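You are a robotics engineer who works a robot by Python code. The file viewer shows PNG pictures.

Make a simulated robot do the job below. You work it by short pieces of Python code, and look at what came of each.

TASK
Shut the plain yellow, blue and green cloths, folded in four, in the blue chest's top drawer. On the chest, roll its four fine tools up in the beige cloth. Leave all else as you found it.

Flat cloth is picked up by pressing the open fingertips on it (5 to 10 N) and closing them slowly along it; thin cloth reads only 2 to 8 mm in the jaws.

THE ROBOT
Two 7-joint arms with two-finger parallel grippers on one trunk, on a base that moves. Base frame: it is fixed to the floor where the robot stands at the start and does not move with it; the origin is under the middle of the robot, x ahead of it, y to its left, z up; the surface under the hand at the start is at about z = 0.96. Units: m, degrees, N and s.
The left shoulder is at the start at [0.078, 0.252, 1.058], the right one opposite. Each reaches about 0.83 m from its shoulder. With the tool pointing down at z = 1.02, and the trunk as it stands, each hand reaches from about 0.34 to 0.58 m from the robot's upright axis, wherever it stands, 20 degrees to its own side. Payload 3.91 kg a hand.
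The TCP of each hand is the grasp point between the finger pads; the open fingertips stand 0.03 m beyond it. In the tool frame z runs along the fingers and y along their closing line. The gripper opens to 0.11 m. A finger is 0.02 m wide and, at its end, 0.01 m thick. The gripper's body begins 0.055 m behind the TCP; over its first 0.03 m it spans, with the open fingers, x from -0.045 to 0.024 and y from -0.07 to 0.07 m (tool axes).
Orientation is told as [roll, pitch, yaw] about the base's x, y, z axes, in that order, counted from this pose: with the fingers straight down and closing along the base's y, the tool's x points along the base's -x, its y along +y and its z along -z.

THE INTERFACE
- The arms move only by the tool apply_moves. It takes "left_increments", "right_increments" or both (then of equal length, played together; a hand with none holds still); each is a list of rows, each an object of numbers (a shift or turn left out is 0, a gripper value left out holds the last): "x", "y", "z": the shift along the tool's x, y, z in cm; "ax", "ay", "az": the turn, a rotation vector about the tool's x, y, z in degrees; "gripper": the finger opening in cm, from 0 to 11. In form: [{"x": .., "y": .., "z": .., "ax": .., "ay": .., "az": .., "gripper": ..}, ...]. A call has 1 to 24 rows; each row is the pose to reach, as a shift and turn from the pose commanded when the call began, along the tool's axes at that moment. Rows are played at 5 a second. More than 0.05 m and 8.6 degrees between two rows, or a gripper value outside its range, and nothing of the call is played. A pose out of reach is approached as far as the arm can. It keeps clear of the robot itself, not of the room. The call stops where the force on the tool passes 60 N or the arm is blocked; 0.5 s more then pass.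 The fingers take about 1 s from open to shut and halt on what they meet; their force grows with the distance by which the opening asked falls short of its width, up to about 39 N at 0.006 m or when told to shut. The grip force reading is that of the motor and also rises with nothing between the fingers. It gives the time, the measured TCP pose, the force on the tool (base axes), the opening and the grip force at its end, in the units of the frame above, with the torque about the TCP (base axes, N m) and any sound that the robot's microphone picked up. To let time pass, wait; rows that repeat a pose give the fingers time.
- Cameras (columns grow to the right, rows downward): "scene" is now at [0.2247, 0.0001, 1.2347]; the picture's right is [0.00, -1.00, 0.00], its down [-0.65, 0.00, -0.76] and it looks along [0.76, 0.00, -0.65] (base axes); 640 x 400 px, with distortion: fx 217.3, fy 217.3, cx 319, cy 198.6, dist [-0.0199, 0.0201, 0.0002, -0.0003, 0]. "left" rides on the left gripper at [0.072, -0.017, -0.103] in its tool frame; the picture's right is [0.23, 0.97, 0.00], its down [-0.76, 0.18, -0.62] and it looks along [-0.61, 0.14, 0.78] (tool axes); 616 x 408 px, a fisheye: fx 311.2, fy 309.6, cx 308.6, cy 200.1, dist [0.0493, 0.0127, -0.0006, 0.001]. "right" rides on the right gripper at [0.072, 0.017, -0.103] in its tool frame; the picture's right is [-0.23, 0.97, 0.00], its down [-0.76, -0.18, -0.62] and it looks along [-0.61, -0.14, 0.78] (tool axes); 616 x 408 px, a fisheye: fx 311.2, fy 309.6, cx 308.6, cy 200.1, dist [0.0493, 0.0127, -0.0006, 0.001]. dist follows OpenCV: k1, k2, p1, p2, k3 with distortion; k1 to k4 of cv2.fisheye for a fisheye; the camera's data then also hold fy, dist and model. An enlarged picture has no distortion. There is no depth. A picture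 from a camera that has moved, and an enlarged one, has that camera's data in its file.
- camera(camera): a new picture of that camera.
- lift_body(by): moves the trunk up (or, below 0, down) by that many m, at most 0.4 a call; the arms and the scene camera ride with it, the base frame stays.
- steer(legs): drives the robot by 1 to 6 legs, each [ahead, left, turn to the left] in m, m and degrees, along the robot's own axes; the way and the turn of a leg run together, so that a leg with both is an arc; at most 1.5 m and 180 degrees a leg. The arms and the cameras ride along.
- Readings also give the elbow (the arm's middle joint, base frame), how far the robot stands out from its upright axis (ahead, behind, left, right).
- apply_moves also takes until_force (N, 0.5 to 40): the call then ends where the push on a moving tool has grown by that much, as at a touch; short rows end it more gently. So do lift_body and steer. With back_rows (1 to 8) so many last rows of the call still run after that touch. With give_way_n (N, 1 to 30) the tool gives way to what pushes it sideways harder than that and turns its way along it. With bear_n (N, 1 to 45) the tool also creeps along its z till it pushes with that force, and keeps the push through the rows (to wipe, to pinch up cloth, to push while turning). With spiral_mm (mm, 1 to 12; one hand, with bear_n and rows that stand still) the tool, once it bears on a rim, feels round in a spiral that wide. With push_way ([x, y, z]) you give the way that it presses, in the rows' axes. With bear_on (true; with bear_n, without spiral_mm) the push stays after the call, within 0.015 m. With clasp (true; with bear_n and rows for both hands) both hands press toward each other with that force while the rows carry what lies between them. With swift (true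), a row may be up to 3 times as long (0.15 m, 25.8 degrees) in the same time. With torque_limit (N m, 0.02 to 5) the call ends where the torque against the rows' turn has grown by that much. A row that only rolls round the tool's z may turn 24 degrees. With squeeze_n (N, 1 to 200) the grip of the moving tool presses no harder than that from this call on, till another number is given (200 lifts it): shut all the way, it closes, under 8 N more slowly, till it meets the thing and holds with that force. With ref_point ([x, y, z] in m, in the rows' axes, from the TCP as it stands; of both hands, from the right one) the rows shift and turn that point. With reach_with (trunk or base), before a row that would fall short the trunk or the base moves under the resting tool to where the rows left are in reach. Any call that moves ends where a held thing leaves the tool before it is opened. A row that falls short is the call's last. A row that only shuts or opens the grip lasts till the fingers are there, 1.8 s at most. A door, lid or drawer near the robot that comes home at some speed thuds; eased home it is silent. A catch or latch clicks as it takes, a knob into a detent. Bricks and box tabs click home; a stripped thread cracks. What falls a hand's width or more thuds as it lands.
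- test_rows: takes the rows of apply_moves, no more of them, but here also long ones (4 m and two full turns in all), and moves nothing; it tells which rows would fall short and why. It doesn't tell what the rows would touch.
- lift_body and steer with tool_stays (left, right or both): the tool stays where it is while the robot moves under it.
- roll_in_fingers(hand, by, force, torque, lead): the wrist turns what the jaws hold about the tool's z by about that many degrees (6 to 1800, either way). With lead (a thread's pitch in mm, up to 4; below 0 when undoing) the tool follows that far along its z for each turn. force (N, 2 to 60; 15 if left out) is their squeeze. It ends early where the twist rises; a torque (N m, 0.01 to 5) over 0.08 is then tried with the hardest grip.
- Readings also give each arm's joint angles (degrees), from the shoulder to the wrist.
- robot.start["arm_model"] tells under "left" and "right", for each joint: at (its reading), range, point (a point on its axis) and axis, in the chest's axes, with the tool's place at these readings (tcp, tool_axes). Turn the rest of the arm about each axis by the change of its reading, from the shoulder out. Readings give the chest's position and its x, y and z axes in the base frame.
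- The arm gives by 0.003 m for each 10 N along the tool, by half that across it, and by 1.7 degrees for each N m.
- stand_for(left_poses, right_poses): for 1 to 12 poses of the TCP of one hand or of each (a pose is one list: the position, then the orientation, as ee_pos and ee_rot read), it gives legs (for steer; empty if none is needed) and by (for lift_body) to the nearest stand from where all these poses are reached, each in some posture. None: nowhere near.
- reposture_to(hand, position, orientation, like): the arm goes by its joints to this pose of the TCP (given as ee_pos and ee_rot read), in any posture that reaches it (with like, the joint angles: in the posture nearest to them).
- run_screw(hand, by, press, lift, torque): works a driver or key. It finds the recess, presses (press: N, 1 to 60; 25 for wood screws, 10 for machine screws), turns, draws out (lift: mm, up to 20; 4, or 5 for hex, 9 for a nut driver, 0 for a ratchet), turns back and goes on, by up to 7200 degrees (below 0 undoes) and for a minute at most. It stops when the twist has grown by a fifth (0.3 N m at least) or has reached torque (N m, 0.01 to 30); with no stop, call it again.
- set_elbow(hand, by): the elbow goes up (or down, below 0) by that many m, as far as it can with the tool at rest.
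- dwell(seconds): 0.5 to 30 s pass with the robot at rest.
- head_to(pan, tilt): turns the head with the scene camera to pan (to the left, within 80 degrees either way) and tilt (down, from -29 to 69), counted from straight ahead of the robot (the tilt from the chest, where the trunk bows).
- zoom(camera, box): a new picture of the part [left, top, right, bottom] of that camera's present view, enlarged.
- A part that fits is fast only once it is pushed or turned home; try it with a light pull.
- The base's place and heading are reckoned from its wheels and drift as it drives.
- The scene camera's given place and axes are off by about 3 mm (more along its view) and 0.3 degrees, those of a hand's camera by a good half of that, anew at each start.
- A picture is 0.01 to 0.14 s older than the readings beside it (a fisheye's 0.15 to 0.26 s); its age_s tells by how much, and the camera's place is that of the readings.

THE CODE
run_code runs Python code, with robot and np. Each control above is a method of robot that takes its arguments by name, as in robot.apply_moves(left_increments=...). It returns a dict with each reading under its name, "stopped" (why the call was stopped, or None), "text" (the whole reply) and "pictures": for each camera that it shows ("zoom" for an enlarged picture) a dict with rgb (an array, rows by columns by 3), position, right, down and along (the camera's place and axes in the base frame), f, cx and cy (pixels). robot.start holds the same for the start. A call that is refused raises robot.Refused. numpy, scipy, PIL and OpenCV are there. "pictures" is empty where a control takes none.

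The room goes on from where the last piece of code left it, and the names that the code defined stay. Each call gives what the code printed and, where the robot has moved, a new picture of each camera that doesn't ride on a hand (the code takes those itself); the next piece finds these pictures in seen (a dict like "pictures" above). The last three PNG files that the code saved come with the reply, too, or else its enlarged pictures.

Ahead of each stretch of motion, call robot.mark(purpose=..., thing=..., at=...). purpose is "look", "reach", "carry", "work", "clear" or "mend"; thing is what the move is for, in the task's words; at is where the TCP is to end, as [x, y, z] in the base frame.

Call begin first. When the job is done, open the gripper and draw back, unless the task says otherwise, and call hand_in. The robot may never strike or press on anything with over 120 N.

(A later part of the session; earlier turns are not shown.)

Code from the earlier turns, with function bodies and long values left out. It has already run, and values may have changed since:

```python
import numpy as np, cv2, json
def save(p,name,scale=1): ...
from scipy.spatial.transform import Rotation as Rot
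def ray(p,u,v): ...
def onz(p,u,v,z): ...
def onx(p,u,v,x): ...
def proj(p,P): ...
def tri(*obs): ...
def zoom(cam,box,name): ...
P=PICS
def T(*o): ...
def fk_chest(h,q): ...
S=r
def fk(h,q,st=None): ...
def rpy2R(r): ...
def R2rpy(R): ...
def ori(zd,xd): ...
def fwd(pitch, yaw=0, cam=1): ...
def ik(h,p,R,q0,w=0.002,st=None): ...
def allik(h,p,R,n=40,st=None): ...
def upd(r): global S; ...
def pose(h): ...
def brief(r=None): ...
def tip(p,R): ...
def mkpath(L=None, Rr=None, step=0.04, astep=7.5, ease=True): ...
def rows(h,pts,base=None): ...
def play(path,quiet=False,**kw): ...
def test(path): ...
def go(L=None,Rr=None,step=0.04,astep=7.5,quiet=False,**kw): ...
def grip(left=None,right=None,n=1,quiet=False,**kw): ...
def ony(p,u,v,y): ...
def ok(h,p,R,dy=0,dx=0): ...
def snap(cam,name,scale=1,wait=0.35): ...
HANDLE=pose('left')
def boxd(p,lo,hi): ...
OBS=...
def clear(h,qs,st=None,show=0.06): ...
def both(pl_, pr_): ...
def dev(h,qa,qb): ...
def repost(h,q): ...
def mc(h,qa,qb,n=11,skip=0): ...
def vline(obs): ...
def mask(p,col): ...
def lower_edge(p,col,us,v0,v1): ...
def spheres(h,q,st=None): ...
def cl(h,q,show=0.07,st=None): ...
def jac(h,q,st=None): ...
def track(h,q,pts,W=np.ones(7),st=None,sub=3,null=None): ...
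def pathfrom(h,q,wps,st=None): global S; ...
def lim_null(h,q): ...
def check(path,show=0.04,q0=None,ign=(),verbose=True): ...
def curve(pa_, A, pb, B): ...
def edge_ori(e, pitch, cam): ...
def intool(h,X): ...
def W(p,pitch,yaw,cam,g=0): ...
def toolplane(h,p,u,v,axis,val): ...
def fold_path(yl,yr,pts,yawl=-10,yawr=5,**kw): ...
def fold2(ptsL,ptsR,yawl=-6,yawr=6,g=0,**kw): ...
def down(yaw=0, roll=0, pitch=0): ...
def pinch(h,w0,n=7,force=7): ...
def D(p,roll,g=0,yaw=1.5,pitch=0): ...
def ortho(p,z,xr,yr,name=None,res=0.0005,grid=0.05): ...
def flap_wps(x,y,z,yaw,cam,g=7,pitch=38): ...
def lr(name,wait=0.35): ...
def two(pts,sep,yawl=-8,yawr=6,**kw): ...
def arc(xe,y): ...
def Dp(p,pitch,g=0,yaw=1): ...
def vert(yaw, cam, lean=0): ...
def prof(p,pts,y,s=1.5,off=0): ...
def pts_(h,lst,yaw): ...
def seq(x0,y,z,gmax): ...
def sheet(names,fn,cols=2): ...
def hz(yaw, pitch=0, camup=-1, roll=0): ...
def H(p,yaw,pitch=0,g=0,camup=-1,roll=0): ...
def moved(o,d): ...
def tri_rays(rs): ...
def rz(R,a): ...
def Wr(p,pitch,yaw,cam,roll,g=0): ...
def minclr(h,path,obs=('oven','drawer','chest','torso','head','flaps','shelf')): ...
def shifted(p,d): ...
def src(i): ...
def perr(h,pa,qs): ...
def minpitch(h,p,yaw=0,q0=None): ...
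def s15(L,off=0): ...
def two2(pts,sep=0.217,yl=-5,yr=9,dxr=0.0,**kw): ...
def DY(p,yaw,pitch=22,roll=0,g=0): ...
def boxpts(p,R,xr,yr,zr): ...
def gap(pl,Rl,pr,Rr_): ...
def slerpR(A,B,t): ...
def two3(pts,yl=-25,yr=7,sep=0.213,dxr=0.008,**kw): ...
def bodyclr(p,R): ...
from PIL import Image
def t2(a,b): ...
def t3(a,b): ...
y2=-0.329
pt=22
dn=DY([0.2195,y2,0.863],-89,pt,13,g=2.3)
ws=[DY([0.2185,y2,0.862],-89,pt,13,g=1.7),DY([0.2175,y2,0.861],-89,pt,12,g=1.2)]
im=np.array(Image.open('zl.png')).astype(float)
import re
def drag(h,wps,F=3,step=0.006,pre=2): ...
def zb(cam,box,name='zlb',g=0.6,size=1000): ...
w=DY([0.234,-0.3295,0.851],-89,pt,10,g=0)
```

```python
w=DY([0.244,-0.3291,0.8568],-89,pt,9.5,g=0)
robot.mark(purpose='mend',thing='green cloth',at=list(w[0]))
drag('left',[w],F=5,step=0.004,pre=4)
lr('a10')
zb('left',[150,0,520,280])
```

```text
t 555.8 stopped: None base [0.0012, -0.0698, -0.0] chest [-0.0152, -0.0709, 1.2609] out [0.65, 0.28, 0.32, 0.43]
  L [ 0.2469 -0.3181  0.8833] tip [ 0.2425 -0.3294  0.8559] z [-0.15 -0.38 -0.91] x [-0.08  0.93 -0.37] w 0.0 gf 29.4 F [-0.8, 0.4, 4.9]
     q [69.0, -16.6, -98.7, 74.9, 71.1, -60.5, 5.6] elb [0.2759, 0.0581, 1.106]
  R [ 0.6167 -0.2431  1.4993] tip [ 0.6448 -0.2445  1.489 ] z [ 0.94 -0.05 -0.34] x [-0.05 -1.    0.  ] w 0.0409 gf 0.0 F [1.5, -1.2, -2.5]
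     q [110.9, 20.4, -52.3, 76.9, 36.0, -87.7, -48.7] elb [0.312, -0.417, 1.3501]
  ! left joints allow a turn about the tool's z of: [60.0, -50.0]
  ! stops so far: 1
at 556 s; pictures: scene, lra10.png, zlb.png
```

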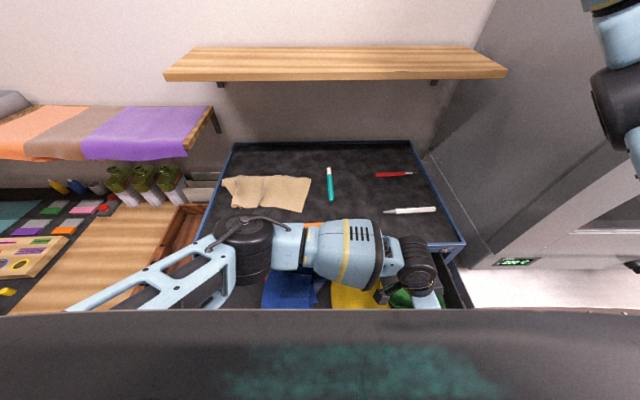

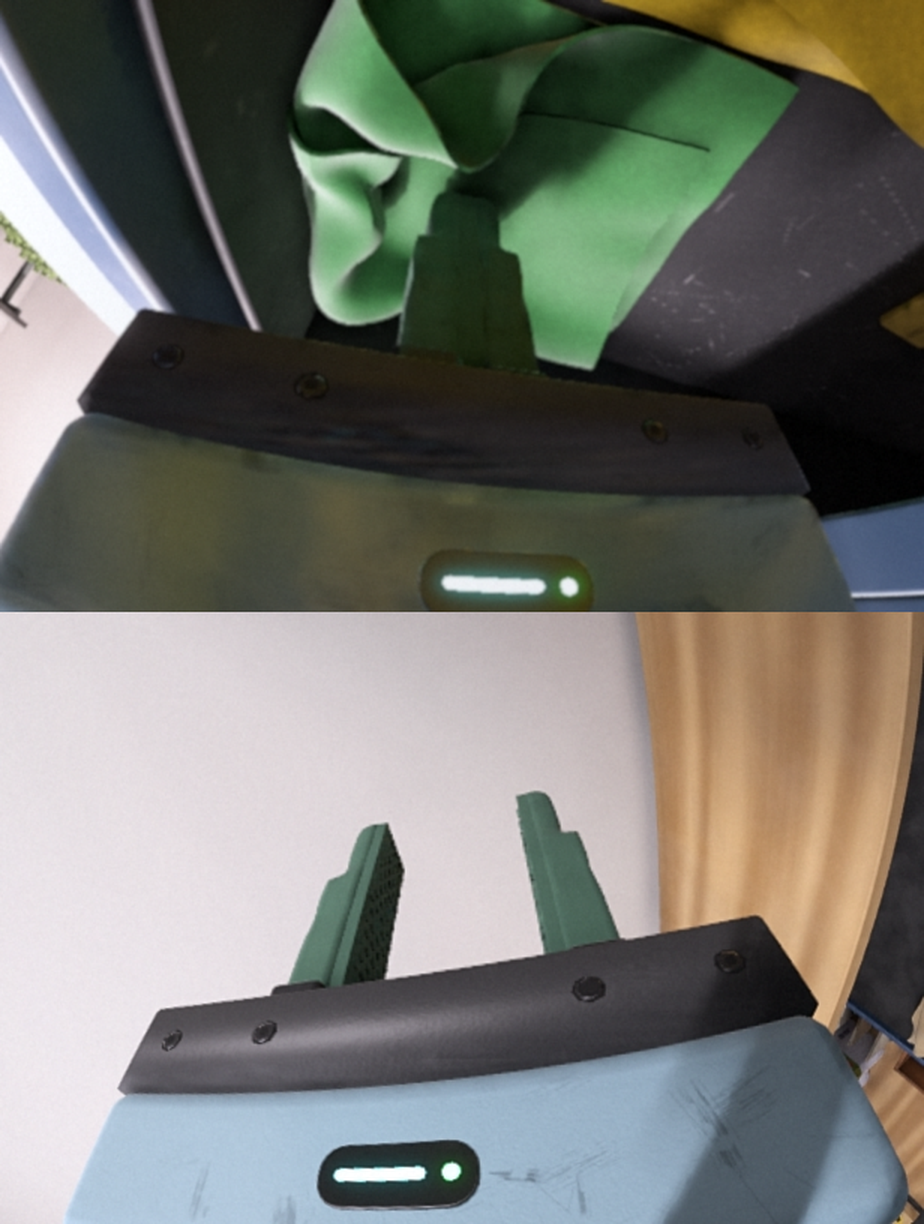

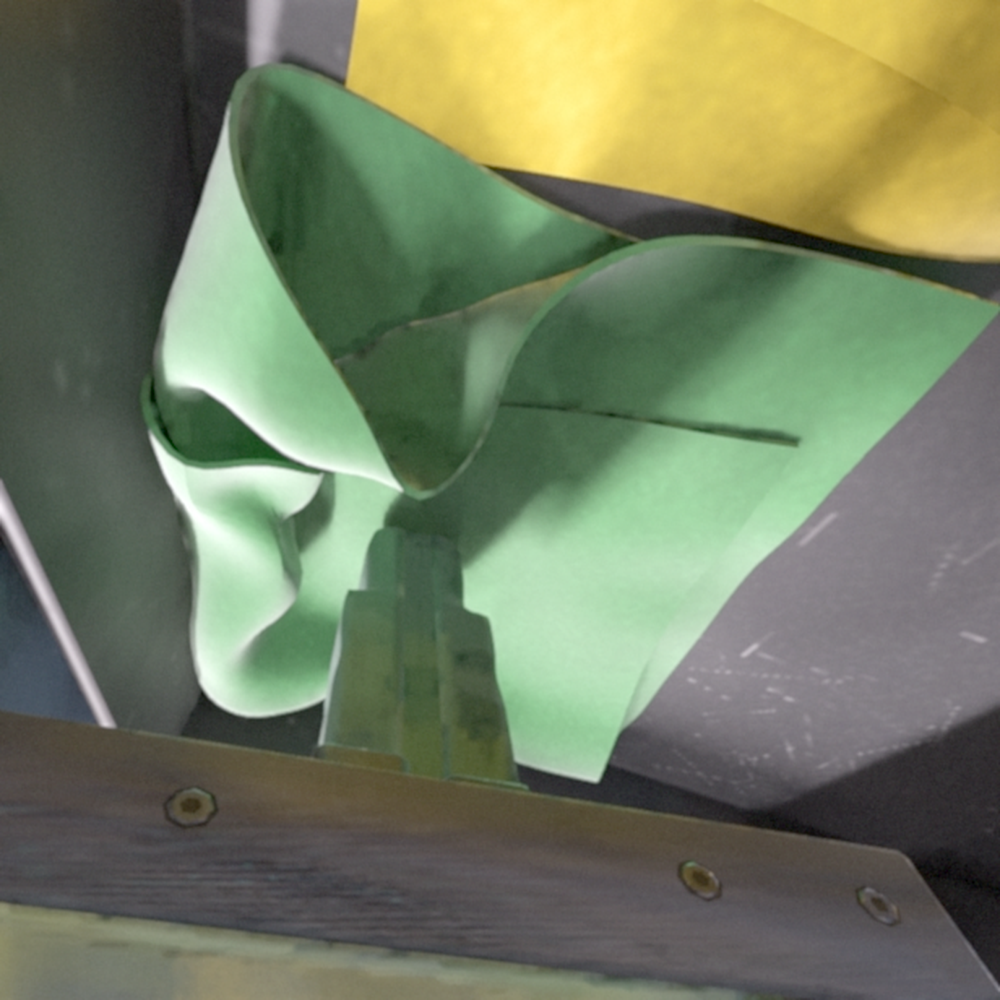

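```python
ws=[DY([0.255,-0.329,0.8559],-89,pt,8,g=0),DY([0.266,-0.328,0.8559],-89,pt,4,g=0),DY([0.2765,-0.327,0.8559],-89,pt,1,g=0)]
for w in ws: print(bodyclr(w[0],w[1]))
test(mkpath(L=ws,step=0.006))
robot.mark(purpose='mend',thing='green cloth',at=list(ws[-1][0]))
drag('left',ws,F=5,step=0.006,pre=1)
lr('a11')
zb('left',[100,0,520,280])
```

```text
{'front': 0.004, 'rwall': 0.054, 'chest': 0.02}
{'front': 0.01, 'rwall': 0.056, 'chest': 0.018}
{'front': 0.017, 'rwall': 0.057, 'chest': 0.014}
7 rows: every row is in reach
t 557.9 stopped: None base [0.0012, -0.0698, -0.0] chest [-0.0153, -0.071, 1.2609] out [0.65, 0.28, 0.32, 0.43]
  L [ 0.2776 -0.3155  0.8827] tip [ 0.2773 -0.3268  0.8549] z [-0.01 -0.38 -0.93] x [-0.02  0.93 -0.38] w 0.0 gf 29.6 F [-0.8, -0.3, 3.8]
     q [71.2, -16.2, -100.3, 75.2, 64.4, -59.4, 7.2] elb [0.2812, 0.06, 1.116]
  R [ 0.6166 -0.2432  1.4994] tip [ 0.6447 -0.2446  1.4891] z [ 0.94 -0.05 -0.34] x [-0.05 -1.    0.  ] w 0.0409 gf 0.1 F [1.6, -1.2, -2.3]
     q [110.9, 20.4, -52.3, 76.9, 36.0, -87.7, -48.7] elb [0.3118, -0.4168, 1.351]
  ! left joints allow a turn about the tool's z of: [50.0, -70.0]
  ! stops so far: 1
at 558 s; pictures: scene, lra11.png, zlb.png
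```

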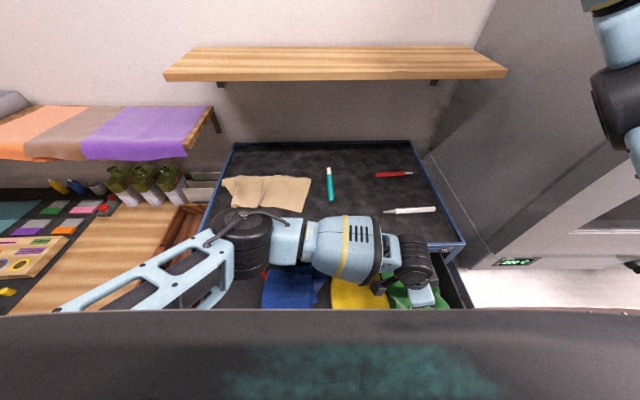

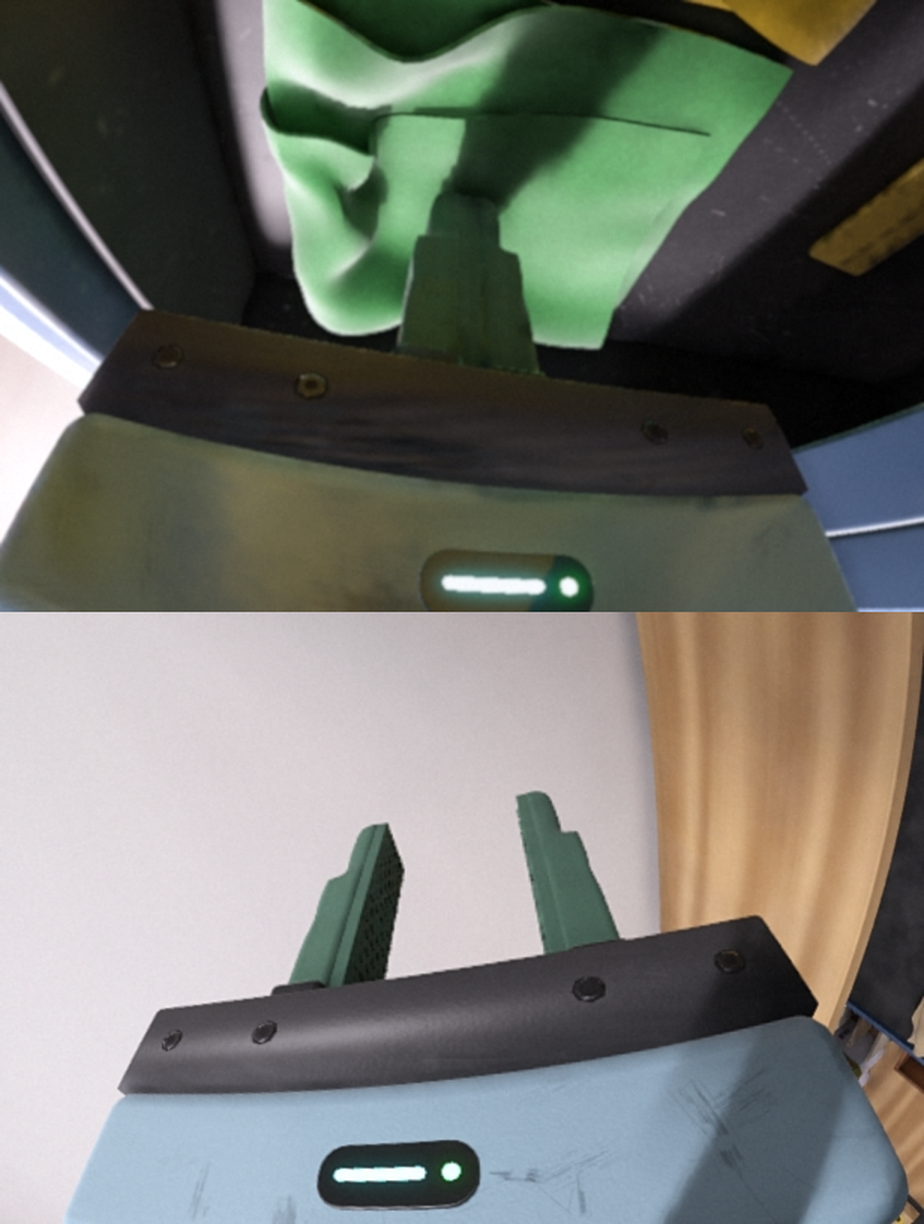

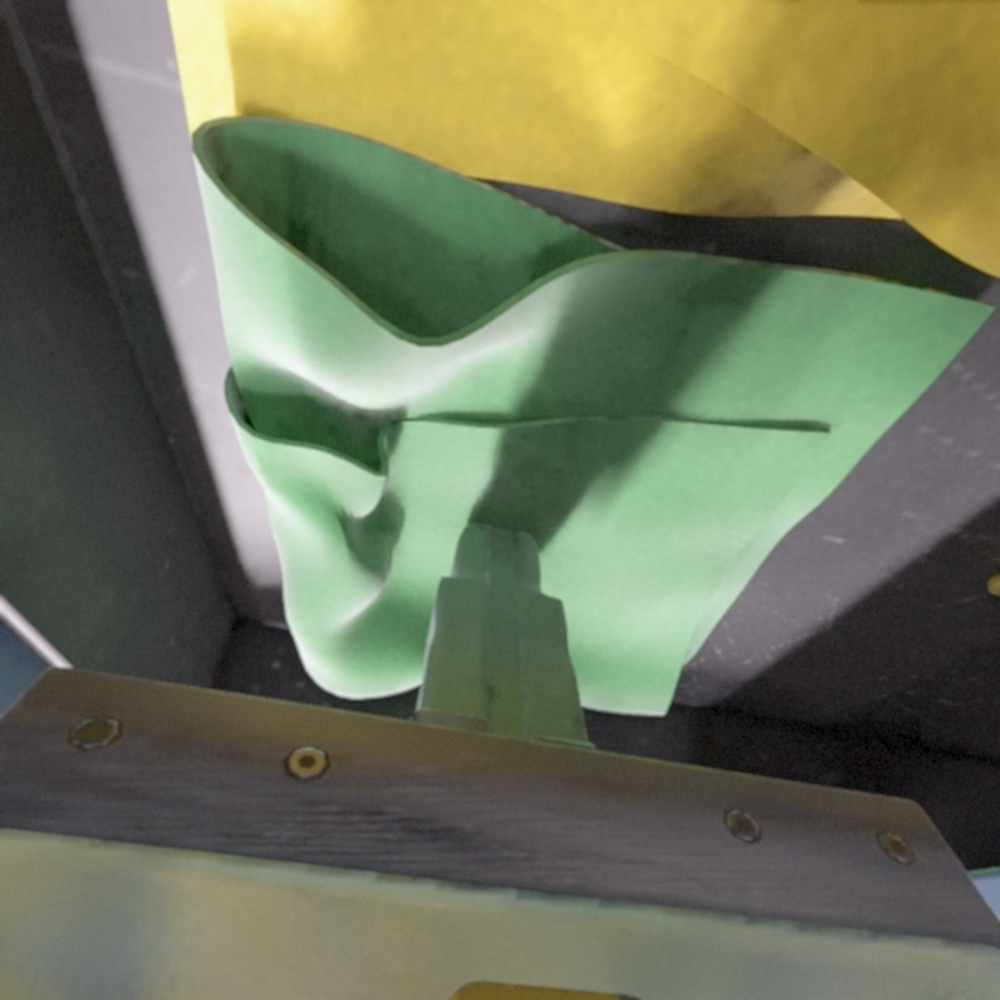

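```python
p0,R0=pose('left'); t0=tip(p0,R0)
rows=[]
n=8
for i in range(1,n+1):
    g=max(1.3,6.0*i/n); ro=1+8*i/n
    xc=t0[0]-g/200*np.cos(np.radians(ro)); zc=t0[2]+(g/200+0.008)*np.sin(np.radians(ro))-0.008*np.sin(np.radians(1))
    rows.append(DY([xc,t0[1],zc],-89,pt,ro,g=g))
for w in rows[::2]+rows[-1:]: print(np.round(tip(w[0],w[1]),4),bodyclr(w[0],w[1]))
pa={'left':[(w[0],w[1],w[2]) for w in rows]}
test(pa)
robot.mark(purpose='work',thing='green cloth',at=list(rows[-1][0]))
play(pa,bear_n=3,push_way=[float(v) for v in R0.T@np.array([0,0,-1.])])
lr('a12')
zb('left',[100,0,520,280])
```

```text
[ 0.2955 -0.2835  0.9618] {'front': 0.082, 'rwall': 0.083, 'chest': 0.0}
[ 0.2926 -0.2835  0.9617] {'front': 0.08, 'rwall': 0.082, 'chest': 0.0}
[ 0.2869 -0.2835  0.9622] {'front': 0.077, 'rwall': 0.082, 'chest': 0.0}
[ 0.2812 -0.2834  0.9632] {'front': 0.074, 'rwall': 0.081, 'chest': 0.0}
[ 0.2784 -0.2834  0.9638] {'front': 0.073, 'rwall': 0.081, 'chest': 0.0}
Traceback (most recent call last):
  File "code339", line 10, in <module>
    test(pa)
    ~~~~^^^^
  File "code10", line 69, in test
    r=robot.test_rows(**{h+'_increments':rows(h,[pts[i] for i in idx]) for h,pts in path.items()})
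                                         ~~~~^^^^^^^^^^^^^^^^^^^^^^^^^
TypeError: 'list' object is not callable
at 558 s; pictures: none, as the robot has not moved
```

```python
def rows(h,pts,base=None):
    p0,Rb=base or pose(h);o=[]
    for p,R,g in pts:
        d=Rb.T@(p-p0)*100;a=Rot.from_matrix(Rb.T@R).as_rotvec(degrees=True)
        o.append(dict(x=float(d[0]),y=float(d[1]),z=float(d[2]),ax=float(a[0]),ay=float(a[1]),az=float(a[2]),gripper=float(np.clip(g,0,11))))
    return o
def tipof(h):
    p,R=pose(h); return p+0.03*R[:,2]
p0,R0=pose('left'); t0=tipof('left'); print(t0)
ws=[]
n_=8
for i in range(1,n_+1):
    g=max(1.3,6.0*i/n_); ro=1+8*i/n_
    xc=t0[0]-g/200*np.cos(np.radians(ro)); zc=t0[2]+(g/200+0.008)*np.sin(np.radians(ro))-0.008*np.sin(np.radians(1))
    ws.append(DY([xc,t0[1],zc],-89,pt,ro,g=g))
for w in ws[::2]+ws[-1:]: print(np.round(w[0]+0.03*w[1][:,2],4),bodyclr(w[0],w[1]))
pa={'left':[(w[0],w[1],w[2]) for w in ws]}
r=test(pa)
if 'every row' in r['text'] and abs(t0[2]-0.855)<0.003:
    robot.mark(purpose='work',thing='green cloth',at=list(ws[-1][0]))
    play(pa,bear_n=3,push_way=[float(v) for v in R0.T@np.array([0,0,-1.])])
    lr('a12')
    zb('left',[100,0,520,280])
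```

```text
[ 0.2667 -0.3146  0.8548]
[ 0.2602 -0.3146  0.8551] {'front': 0.044, 'rwall': 0.026, 'chest': 0.0}
[ 0.2555 -0.3146  0.856 ] {'front': 0.044, 'rwall': 0.024, 'chest': 0.0}
[ 0.2481 -0.3146  0.8574] {'front': 0.043, 'rwall': 0.022, 'chest': 0.0}
[ 0.2407 -0.3146  0.8594] {'front': 0.043, 'rwall': 0.021, 'chest': 0.0}
[ 0.2371 -0.3146  0.8606] {'front': 0.043, 'rwall': 0.021, 'chest': 0.0}
8 rows: every row is in reach
t 560.1 stopped: None base [0.0012, -0.0698, -0.0] chest [-0.0157, -0.0705, 1.2607] out [0.65, 0.28, 0.32, 0.43]
  L [ 0.3034 -0.3159  0.886 ] tip [ 0.2959 -0.3151  0.857 ] z [-0.25  0.03 -0.97] x [-0.05 -1.   -0.02] w 0.0601 gf 0.5 F [-2.2, -1.0, 9.5]
     q [72.8, -17.0, -101.5, 74.3, 58.1, -59.9, 11.4] elb [0.2839, 0.055, 1.124]
  R [ 0.6163 -0.2429  1.4996] tip [ 0.6433 -0.2559  1.5005] z [ 0.9  -0.43  0.03] x [ 0.43  0.9  -0.03] w 0.0409 gf 0.1 F [1.2, -1.4, -2.2]
     q [110.9, 20.4, -52.3, 76.9, 36.0, -87.7, -48.7] elb [0.312, -0.4171, 1.3499]
  ! left joints allow a turn about the tool's z of: [10.0, -50.0]
  ! stops so far: 1
at 560 s; pictures: scene, lra12.png, zlb.png
```

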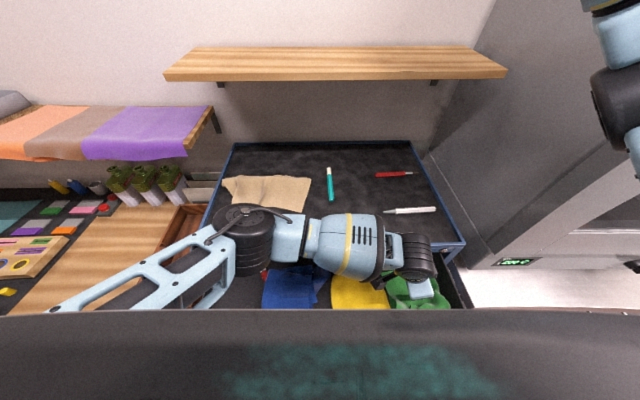

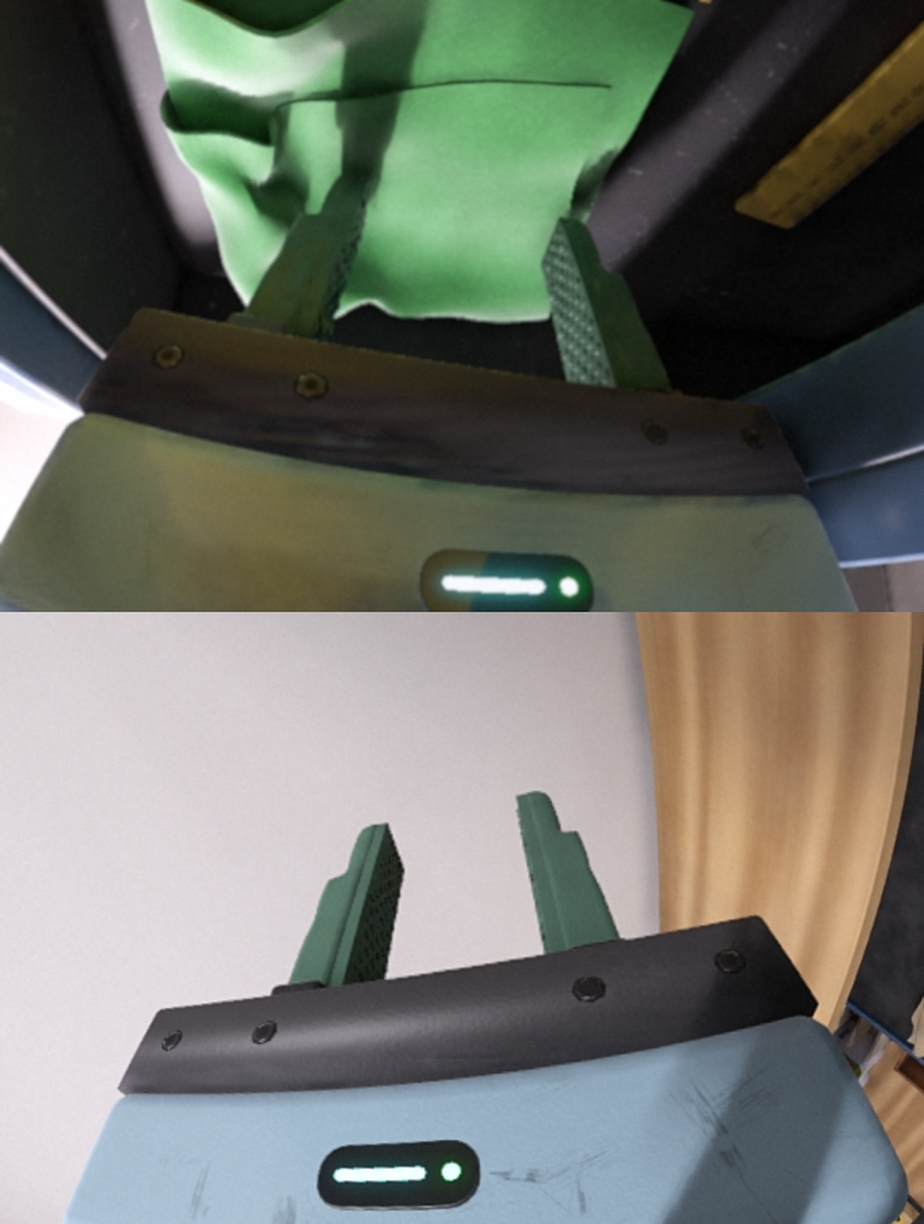

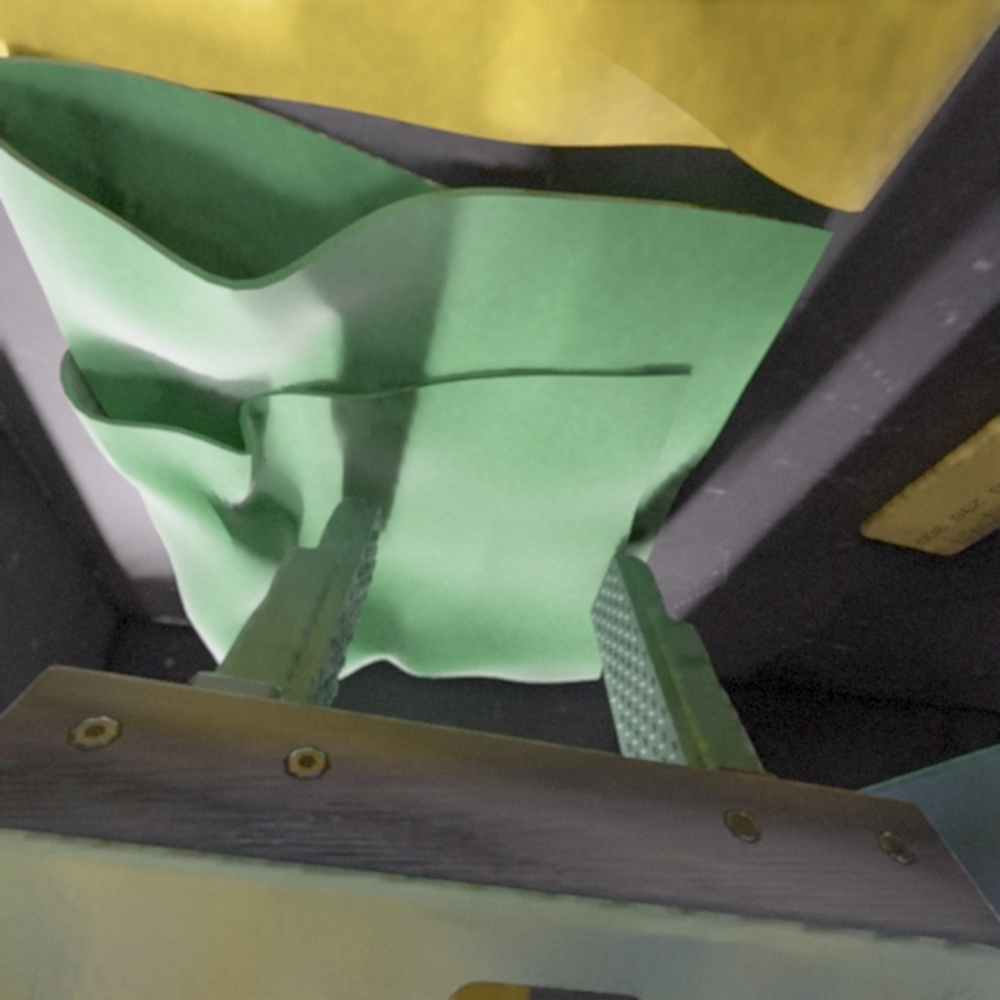

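```python
import types,dis
G=globals()
use={}
def names(co):
    s=set(i.argval for i in dis.get_instructions(co) if i.opname in('LOAD_GLOBAL','LOAD_NAME'))
    for c in co.co_consts:
        if isinstance(c,types.CodeType): s|=names(c)
    return s
for k,v in list(G.items()):
    if isinstance(v,types.FunctionType) and v.__globals__ is G:
        for nm in names(v.__code__):
            if nm in G and not isinstance(G[nm],(types.FunctionType,types.ModuleType,type)): use.setdefault(nm,[]).append(k)
for k,v in use.items(): print(k,type(G[k]).__name__,v)
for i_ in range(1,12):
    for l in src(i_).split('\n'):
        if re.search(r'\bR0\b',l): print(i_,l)
```

```text
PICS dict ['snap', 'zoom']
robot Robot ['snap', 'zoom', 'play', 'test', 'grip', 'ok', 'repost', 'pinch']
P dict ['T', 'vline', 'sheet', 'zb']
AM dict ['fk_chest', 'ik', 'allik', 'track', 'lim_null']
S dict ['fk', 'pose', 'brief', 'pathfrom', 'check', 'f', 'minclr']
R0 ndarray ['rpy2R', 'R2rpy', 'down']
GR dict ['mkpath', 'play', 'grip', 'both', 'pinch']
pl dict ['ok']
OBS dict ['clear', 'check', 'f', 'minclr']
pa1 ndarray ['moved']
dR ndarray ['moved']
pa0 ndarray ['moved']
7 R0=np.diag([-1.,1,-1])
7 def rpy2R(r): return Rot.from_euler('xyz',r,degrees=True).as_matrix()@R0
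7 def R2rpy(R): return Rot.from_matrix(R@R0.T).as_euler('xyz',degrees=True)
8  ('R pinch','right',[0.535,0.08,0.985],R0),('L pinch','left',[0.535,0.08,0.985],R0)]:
at 560 s; pictures: none, as the robot has not moved
```

```python
R0=np.diag([-1.,1,-1])
brief()
pp_,RR_=pose('left'); print(RR_.round(3), bodyclr(pp_,RR_))
print(S['left_wrist_torque'] if 'left_wrist_torque' in S else [k for k in S.keys()])
print(DY([0,0,0],-89,22,9)[1].round(3))
```

```text
t 560.1 stopped: None base [0.0012, -0.0698, -0.0] chest [-0.0157, -0.0705, 1.2607] out [0.65, 0.28, 0.32, 0.43]
  L [ 0.3034 -0.3159  0.886 ] tip [ 0.3069 -0.3269  0.8583] z [ 0.12 -0.37 -0.92] x [-0.02  0.93 -0.37] w 0.0601 gf 0.5 F [-2.2, -1.0, 9.5]
     q [72.8, -17.0, -101.5, 74.3, 58.1, -59.9, 11.4] elb [0.2839, 0.055, 1.124]
  R [ 0.6163 -0.2429  1.4996] tip [ 0.6444 -0.2443  1.4893] z [ 0.94 -0.05 -0.34] x [-0.05 -1.    0.  ] w 0.0409 gf 0.1 F [1.2, -1.4, -2.2]
     q [110.9, 20.4, -52.3, 76.9, 36.0, -87.7, -48.7] elb [0.312, -0.4171, 1.3499]
  ! left joints allow a turn about the tool's z of: [10.0, -50.0]
  ! stops so far: 1
[[-0.018  0.993  0.117]
 [ 0.929  0.06  -0.365]
 [-0.37   0.102 -0.924]] {'front': 0.035, 'rwall': 0.051, 'chest': 0.0}
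['stopped', 'text', 'time', 'left_ee_pos', 'left_ee_rot', 'left_wrist_force', 'left_torque', 'left_gripper_width', 'left_grasp_force', 'left_joint angles', 'left_elbow', 'right_ee_pos', 'right_ee_rot', 'right_wrist_force', 'right_torque', 'right_gripper_width', 'right_grasp_force', 'right_joint angles', 'right_elbow', "left joints allow a turn about the tool's z of", 'trunk travel left (down, up)', 'robot x, y, heading', 'stands out', 'chest position', 'chest axes', 'head pan, tilt', 'stops so far', 'pictures']
[[-0.075  0.988 -0.138]
 [ 0.926  0.017 -0.377]
 [-0.37  -0.156 -0.916]]
at 560 s; pictures: none, as the robot has not moved
```

```python
ya=-0.327
wa=[DY([0.298,ya+0.002,0.866],-89,22,-4,g=5.0),DY([0.280,ya+0.001,0.865],-89,22,1,g=2.4),DY([0.2765,ya,0.858],-89,22,2,g=2.0)]
for w in wa: print(bodyclr(w[0],w[1]))
pa=mkpath(L=wa,step=0.012,astep=3)
r=test(pa)
assert 'every row' in r['text']
robot.mark(purpose='mend',thing='green cloth',at=list(wa[-1][0]))
play(pa)
```

```text
{'front': 0.032, 'rwall': 0.06, 'chest': 0.0}
{'front': 0.02, 'rwall': 0.062, 'chest': 0.01}
{'front': 0.018, 'rwall': 0.058, 'chest': 0.012}
5 rows: every row is in reach
t 561.7 stopped: None base [0.0012, -0.0698, -0.0] chest [-0.0152, -0.0709, 1.2611] out [0.65, 0.28, 0.32, 0.43]
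  L [ 0.279  -0.3152  0.883 ] tip [ 0.2787 -0.3264  0.8552] z [-0.01 -0.37 -0.93] x [-0.02  0.93 -0.37] w 0.0195 gf 0.6 F [1.0, -0.2, 4.2]
     q [70.8, -16.3, -99.7, 74.8, 64.1, -60.2, 6.9] elb [0.2798, 0.059, 1.114]
  R [ 0.6169 -0.2434  1.4992] tip [ 0.645  -0.2448  1.4889] z [ 0.94 -0.05 -0.34] x [-0.05 -1.    0.  ] w 0.0409 gf 0.0 F [1.3, -1.8, -2.1]
     q [110.9, 20.4, -52.3, 76.9, 36.0, -87.7, -48.7] elb [0.312, -0.4172, 1.351]
  ! left joints allow a turn about the tool's z of: [50.0, -60.0]
  ! stops so far: 1
at 562 s; pictures: scene
```

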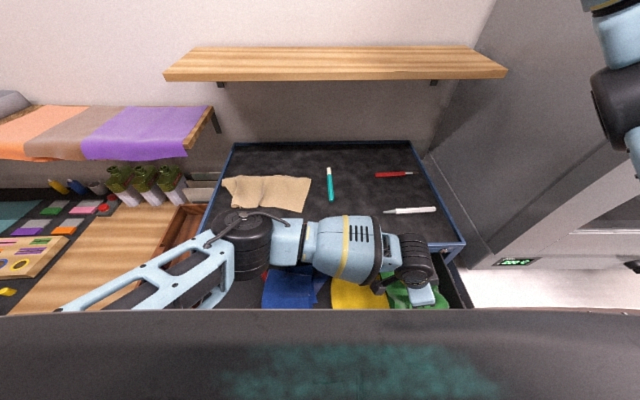

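```python
pq,Rq=pose('left'); tq=tipof('left'); print(tq)
hold=np.array([tq[0]+0.0195/2+0.008,tq[1],tq[2]])   # outer lower edge of the far finger
ws=[]
for g,ro in [(2.0,4),(2.0,6),(2.8,7),(3.7,7),(4.6,7),(5.5,7),(6.4,7),(7.2,7),(7.6,7)]:
    d_=g/200+0.008
    ws.append(DY([hold[0]-d_*np.cos(np.radians(ro)),hold[1],hold[2]+d_*np.sin(np.radians(ro))],-89,22,ro,g=g))
for w in ws[::2]: print(np.round(w[0]+0.03*w[1][:,2],4),bodyclr(w[0],w[1]))
pa={'left':[(w[0],w[1],w[2]) for w in ws]}
r=test(pa)
assert 'every row' in r['text']
robot.mark(purpose='work',thing='green cloth',at=list(ws[-1][0]))
play(pa,bear_n=3,push_way=[float(v) for v in Rq.T@np.array([0,0,-1.])])
lr('a13')
zb('left',[100,0,520,280])
```

```text
[ 0.2787 -0.3264  0.8552]
[ 0.2785 -0.3264  0.8564] {'front': 0.023, 'rwall': 0.058, 'chest': 0.006}
[ 0.2746 -0.3264  0.8578] {'front': 0.023, 'rwall': 0.057, 'chest': 0.003}
[ 0.2657 -0.3264  0.8589] {'front': 0.014, 'rwall': 0.057, 'chest': 0.012}
[ 0.2568 -0.3264  0.86  ] {'front': 0.006, 'rwall': 0.058, 'chest': 0.021}
[ 0.2508 -0.3264  0.8608] {'front': 0.004, 'rwall': 0.058, 'chest': 0.027}
9 rows: every row is in reach
t 563.8 stopped: None base [0.0012, -0.0698, -0.0] chest [-0.0151, -0.071, 1.261] out [0.65, 0.28, 0.32, 0.43]
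  L [ 0.2553 -0.315   0.8881] tip [ 0.2522 -0.3263  0.8605] z [-0.1  -0.38 -0.92] x [-0.06  0.93 -0.37] w 0.0756 gf 0.2 F [0.9, -0.4, 2.2]
     q [69.2, -15.8, -97.8, 76.6, 67.7, -61.7, 6.9] elb [0.2782, 0.062, 1.107]
  R [ 0.6169 -0.2435  1.4992] tip [ 0.645  -0.2449  1.4889] z [ 0.94 -0.05 -0.34] x [-0.05 -1.    0.  ] w 0.0409 gf 0.1 F [1.3, -1.7, -2.5]
     q [110.9, 20.4, -52.3, 76.9, 36.0, -87.7, -48.7] elb [0.312, -0.4172, 1.351]
  ! left joints allow a turn about the tool's z of: [120.0, -70.0]
  ! stops so far: 1
at 564 s; pictures: scene, lra13.png, zlb.png
```

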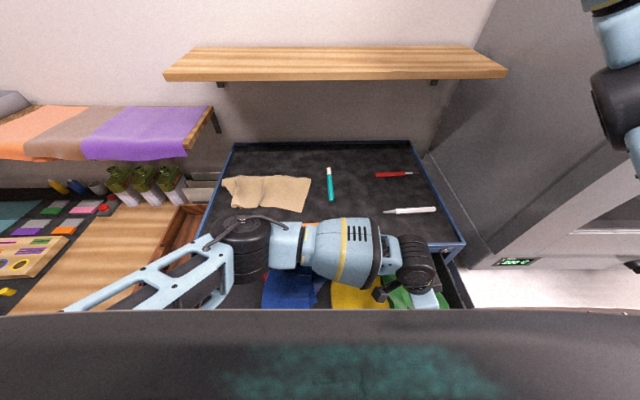

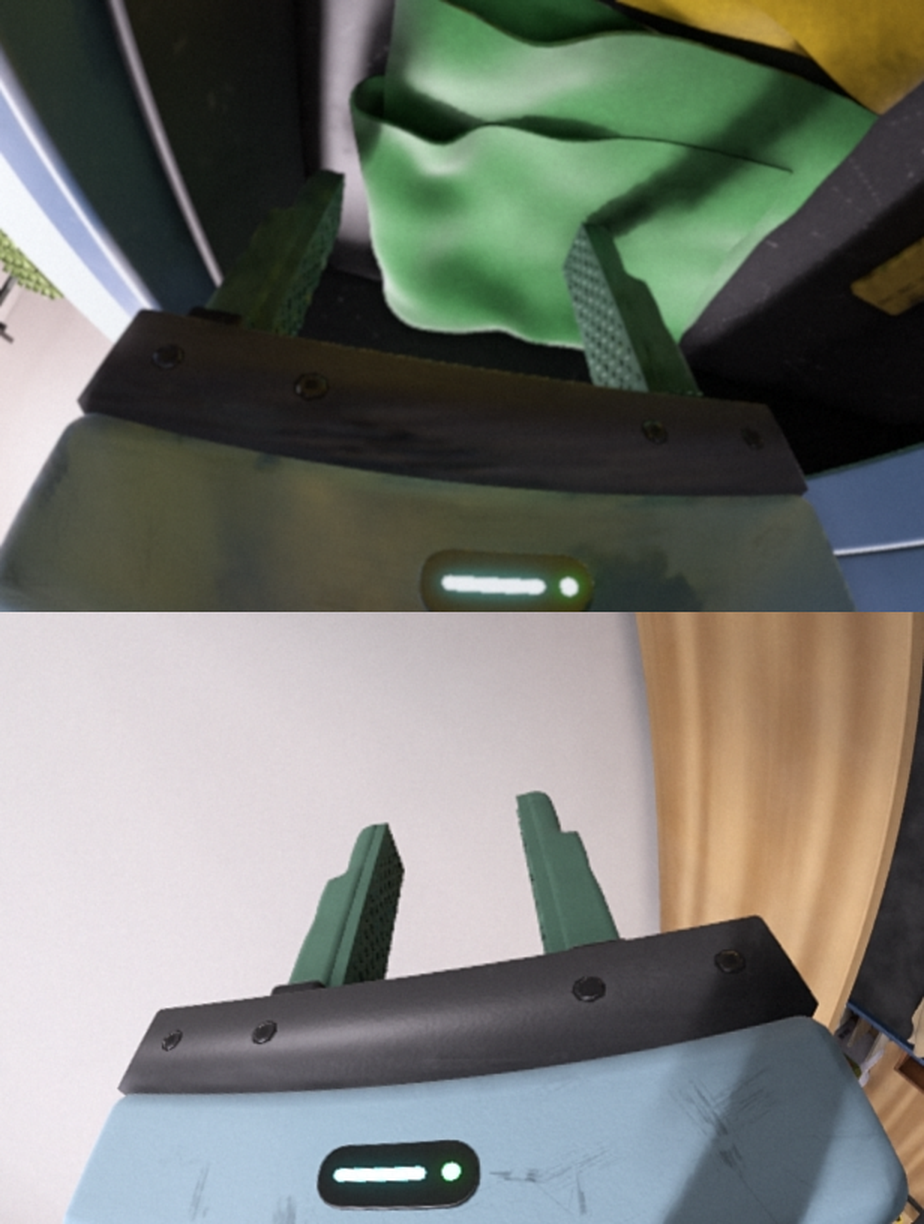

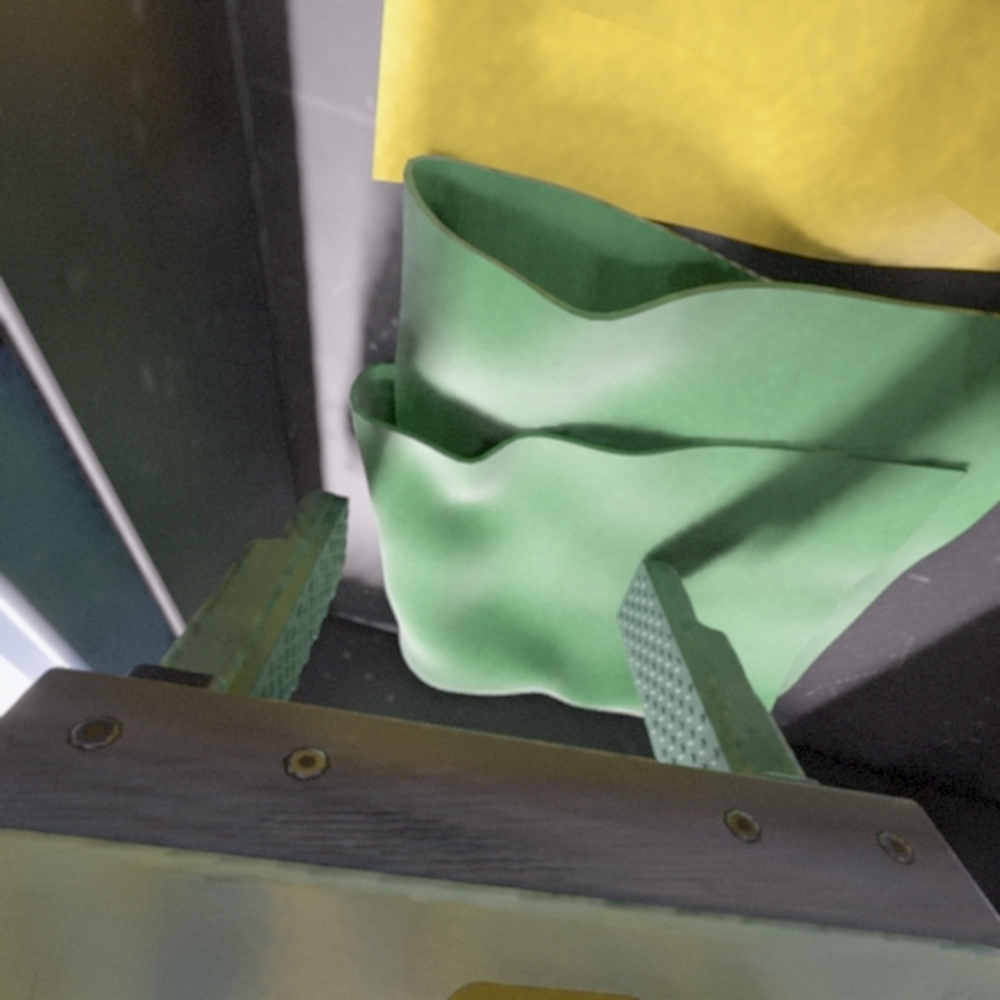

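```python
print(HANDLE)
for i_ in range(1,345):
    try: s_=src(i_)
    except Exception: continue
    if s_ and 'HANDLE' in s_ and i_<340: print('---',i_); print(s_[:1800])
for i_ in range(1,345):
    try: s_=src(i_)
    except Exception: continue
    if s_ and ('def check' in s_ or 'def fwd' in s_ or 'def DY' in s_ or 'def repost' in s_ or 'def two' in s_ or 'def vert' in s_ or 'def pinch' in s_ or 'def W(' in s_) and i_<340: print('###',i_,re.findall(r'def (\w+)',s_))
print(OBS)
```

```text
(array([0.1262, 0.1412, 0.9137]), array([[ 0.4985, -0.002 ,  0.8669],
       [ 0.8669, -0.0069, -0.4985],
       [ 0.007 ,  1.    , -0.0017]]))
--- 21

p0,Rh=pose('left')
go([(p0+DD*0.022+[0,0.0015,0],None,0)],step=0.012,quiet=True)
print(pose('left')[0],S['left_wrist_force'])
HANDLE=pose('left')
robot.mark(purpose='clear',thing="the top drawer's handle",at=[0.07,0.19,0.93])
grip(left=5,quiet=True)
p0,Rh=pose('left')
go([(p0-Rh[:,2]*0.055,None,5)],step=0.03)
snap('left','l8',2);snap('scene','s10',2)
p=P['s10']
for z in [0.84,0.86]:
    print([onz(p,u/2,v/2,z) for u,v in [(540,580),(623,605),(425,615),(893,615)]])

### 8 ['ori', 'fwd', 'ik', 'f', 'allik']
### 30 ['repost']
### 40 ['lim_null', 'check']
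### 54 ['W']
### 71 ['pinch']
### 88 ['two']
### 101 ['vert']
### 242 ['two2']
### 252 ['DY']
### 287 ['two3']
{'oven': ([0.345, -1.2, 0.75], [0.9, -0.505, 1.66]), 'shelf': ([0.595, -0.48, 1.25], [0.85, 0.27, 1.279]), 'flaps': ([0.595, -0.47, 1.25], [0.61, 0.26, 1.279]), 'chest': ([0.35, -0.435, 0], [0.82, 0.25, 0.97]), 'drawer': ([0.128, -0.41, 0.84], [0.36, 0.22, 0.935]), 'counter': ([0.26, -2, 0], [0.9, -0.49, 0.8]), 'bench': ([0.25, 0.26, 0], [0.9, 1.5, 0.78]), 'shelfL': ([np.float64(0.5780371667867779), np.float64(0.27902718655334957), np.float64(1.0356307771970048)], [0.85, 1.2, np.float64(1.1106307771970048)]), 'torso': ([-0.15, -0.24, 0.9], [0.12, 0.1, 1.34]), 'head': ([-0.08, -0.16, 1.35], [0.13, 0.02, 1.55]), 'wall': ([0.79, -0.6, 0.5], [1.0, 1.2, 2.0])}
at 564 s; pictures: none, as the robot has not moved
```

```python
up=[DY([0.256,-0.318,0.885],-89,22,5,g=7.6),DY([0.268,-0.295,0.96],-89,22,0,g=7.0),DY([0.29,-0.23,1.02],-89,20,-8,g=6.0)]
rest=[W([0.37,-0.05,1.07],-55,-22,1,4),W([0.33,0.17,1.07],-15,-30,1,2),W([0.13,0.235,1.02],5,-30,1,0),W([0.098,0.17,0.935],0,-30,1,0),W([0.103,0.15,0.914],0,-30,1,0),W([0.31,0.15,0.914],0,-30,1,0)]
pa=mkpath(L=up+rest,step=0.04,astep=7.5)
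w_,Q=check(pa,show=0.05); r=test(pa)
qs=track('left',S['left_joint angles'],pa['left'],sub=2,null=lim_null)
for q,p_ in list(zip(qs,pa['left']))[::2]: print(q.round(),(p_[0]+0.03*p_[1][:,2]).round(3),fk('left',q)[2][3].round(2))
```

```text
left 39 rows; end q [  54.   66. -124.  120.  -90.  -68.   45.] elbow [0.11  0.474 1.137] err 0.1224 min|j6| 24.0 max j4 142.0 {'chest': (0.005, 'body', 0), 'drawer': (-0.036, 'body', 36), 'torso': (0.042, 'fing', 32)}
39 rows: left hand would fall short: row 10, 11, 12, 13, 14, 15, 16, 17, 18, 19, 20, 21, 22, 23, 24 (row 10: joint 4 at its end (1 is at the shoulder); short by 0.051 m and 8.0 degrees; another posture of the arm reaches the last pose; with reach_with the robot looks for a place from which the rows are in reach)
[ 71. -15. -97.  80.  67. -63.   9.] [ 0.255 -0.321  0.877] [0.28 0.07 1.11]
[ 78. -12. -93.  90.  67. -69.  14.] [ 0.264 -0.304  0.938] [0.31 0.09 1.15]
[ 84.  -7. -90. 100.  67. -74.  18.] [ 0.276 -0.273  0.989] [0.32 0.11 1.18]
[ 89.  -0. -89. 110.  67. -79.  19.] [ 0.293 -0.222  1.024] [0.33 0.15 1.21]
[ 95.   7. -90. 118.  66. -82.  13.] [ 0.323 -0.166  1.046] [0.34 0.19 1.24]
[ 99.  16. -92. 125.  62. -83.   6.] [ 0.354 -0.107  1.063] [0.33 0.25 1.27]
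[102.  26. -96. 134.  54. -83.  -1.] [ 0.37  -0.047  1.07 ] [0.32 0.3  1.28]
[  99.   43. -101.  142.   36.  -78.   -2.] [0.369 0.017 1.072] [0.27 0.39 1.26]
[  95.   69. -107.  142.   15.  -63.   -9.] [0.359 0.086 1.072] [0.15 0.48 1.24]
[  88.   92. -113.  142.  -10.  -38.   -7.] [0.343 0.144 1.071] [0.02 0.51 1.24]
[  88.  102. -125.  142.  -52.  -27.   20.] [0.321 0.179 1.068] [-0.04  0.51  1.25]
[  90.  116. -138.  142. -101.  -25.   56.] [0.264 0.205 1.059] [-0.13  0.49  1.25]
[  76.  117. -145.  142. -128.  -47.   69.] [0.192 0.225 1.045] [-0.13  0.48  1.29]
[  65.  105. -145.  135. -131.  -72.   60.] [0.136 0.235 1.024] [-0.07  0.51  1.28]
[  44.   84. -145.  129. -123.  -87.   43.] [0.11  0.214 0.985] [0.02 0.51 1.2 ]
[  33.   68. -140.  124. -114.  -91.   32.] [0.098 0.168 0.932] [0.05 0.48 1.12]
[  33.   64. -135.  122. -109.  -89.   32.] [0.117 0.15  0.914] [0.06 0.47 1.1 ]
[  38.   66. -132.  124. -105.  -84.   35.] [0.164 0.15  0.914] [0.07 0.48 1.11]
[  47.   67. -128.  124.  -97.  -75.   40.] [0.239 0.15  0.914] [0.09 0.48 1.13]
[  54.   66. -124.  120.  -90.  -68.   45.] [0.31  0.15  0.914] [0.11 0.47 1.14]
at 564 s; pictures: scene
```

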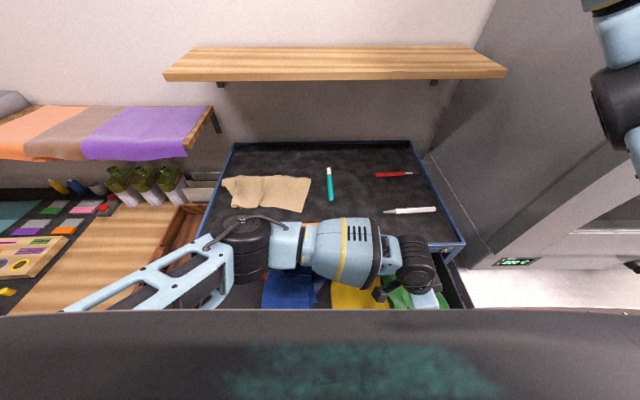

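```python
up=[DY([0.256,-0.318,0.885],-89,22,5,g=7.6),DY([0.268,-0.298,0.96],-89,22,0,g=7.0),DY([0.31,-0.25,1.015],-89,20,-12,g=6.0)]
rest=[W([0.43,-0.11,1.05],-45,-20,1,4),W([0.485,0.0,1.07],-15,-20,1,3),W([0.44,0.11,1.095],12,-26,1,2),W([0.29,0.225,1.10],22,-30,1,1),W([0.125,0.24,1.02],12,-30,1,0),W([0.098,0.175,0.94],0,-30,1,0),W([0.103,0.15,0.914],0,-30,1,0)]
pa=mkpath(L=up+rest,step=0.04,astep=7.5)
w_,Q=check(pa,show=0.05); r=test(pa)
qs=track('left',S['left_joint angles'],pa['left'],sub=2,null=lim_null)
for q,p_ in list(zip(qs,pa['left']))[::2]: print(q.round(),(p_[0]+0.03*p_[1][:,2]).round(3),fk('left',q)[2][3].round(2),round(np.linalg.norm(fk('left',q)[2][5]-fk('left',q)[2][1]),3))
```

```text
left 32 rows; end q [  31.   63. -137.  122. -111.  -91.   30.] elbow [0.053 0.468 1.094] err 0.0073 min|j6| 63.0 max j4 137.0 {'chest': (0.006, 'body', 0), 'drawer': (0.011, 'body', 0), 'torso': (0.043, 'fing', 31)}
32 rows: every row is in reach
[ 71. -14. -97.  81.  67. -64.   9.] [ 0.255 -0.319  0.881] [0.29 0.07 1.12] 0.526
[ 80. -11. -92.  92.  67. -71.  15.] [ 0.267 -0.3    0.956] [0.31 0.09 1.16] 0.487
[ 88.  -5. -90. 103.  65. -77.  18.] [ 0.306 -0.255  1.012] [0.33 0.12 1.21] 0.447
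[ 94.   2. -93. 110.  59. -79.  14.] [ 0.352 -0.204  1.031] [0.34 0.16 1.24] 0.418
[ 98.   9. -98. 116.  50. -79.   8.] [ 0.4   -0.15   1.043] [0.34 0.21 1.26] 0.391
[ 101.   18. -104.  122.   35.  -78.    6.] [ 0.439 -0.097  1.053] [0.33 0.26 1.27] 0.361
[  98.   29. -110.  127.   12.  -74.   10.] [ 0.472 -0.044  1.062] [0.31 0.32 1.25] 0.338
[  94.   40. -115.  130.  -14.  -70.   16.] [0.484 0.011 1.072] [0.27 0.38 1.23] 0.325
[  88.   54. -119.  132.  -44.  -65.   26.] [0.464 0.071 1.087] [0.22 0.44 1.21] 0.315
[  83.   66. -123.  132.  -71.  -64.   40.] [0.428 0.127 1.096] [0.15 0.47 1.2 ] 0.317
[  81.   81. -128.  134.  -92.  -64.   53.] [0.368 0.186 1.098] [0.07 0.51 1.22] 0.306
[  77.   92. -133.  135. -111.  -69.   63.] [0.297 0.224 1.1  ] [0.01 0.51 1.24] 0.302
[  69.  100. -139.  137. -123.  -73.   64.] [0.22  0.234 1.082] [-0.04  0.51  1.26] 0.293
[  57.   95. -145.  131. -129.  -86.   55.] [0.145 0.239 1.041] [-0.02  0.51  1.25] 0.32
[  43.   82. -145.  126. -125.  -92.   44.] [0.109 0.222 0.989] [0.02 0.51 1.19] 0.343
[  33.   66. -139.  123. -113.  -92.   31.] [0.099 0.162 0.926] [0.05 0.48 1.11] 0.357
at 564 s; pictures: scene
```

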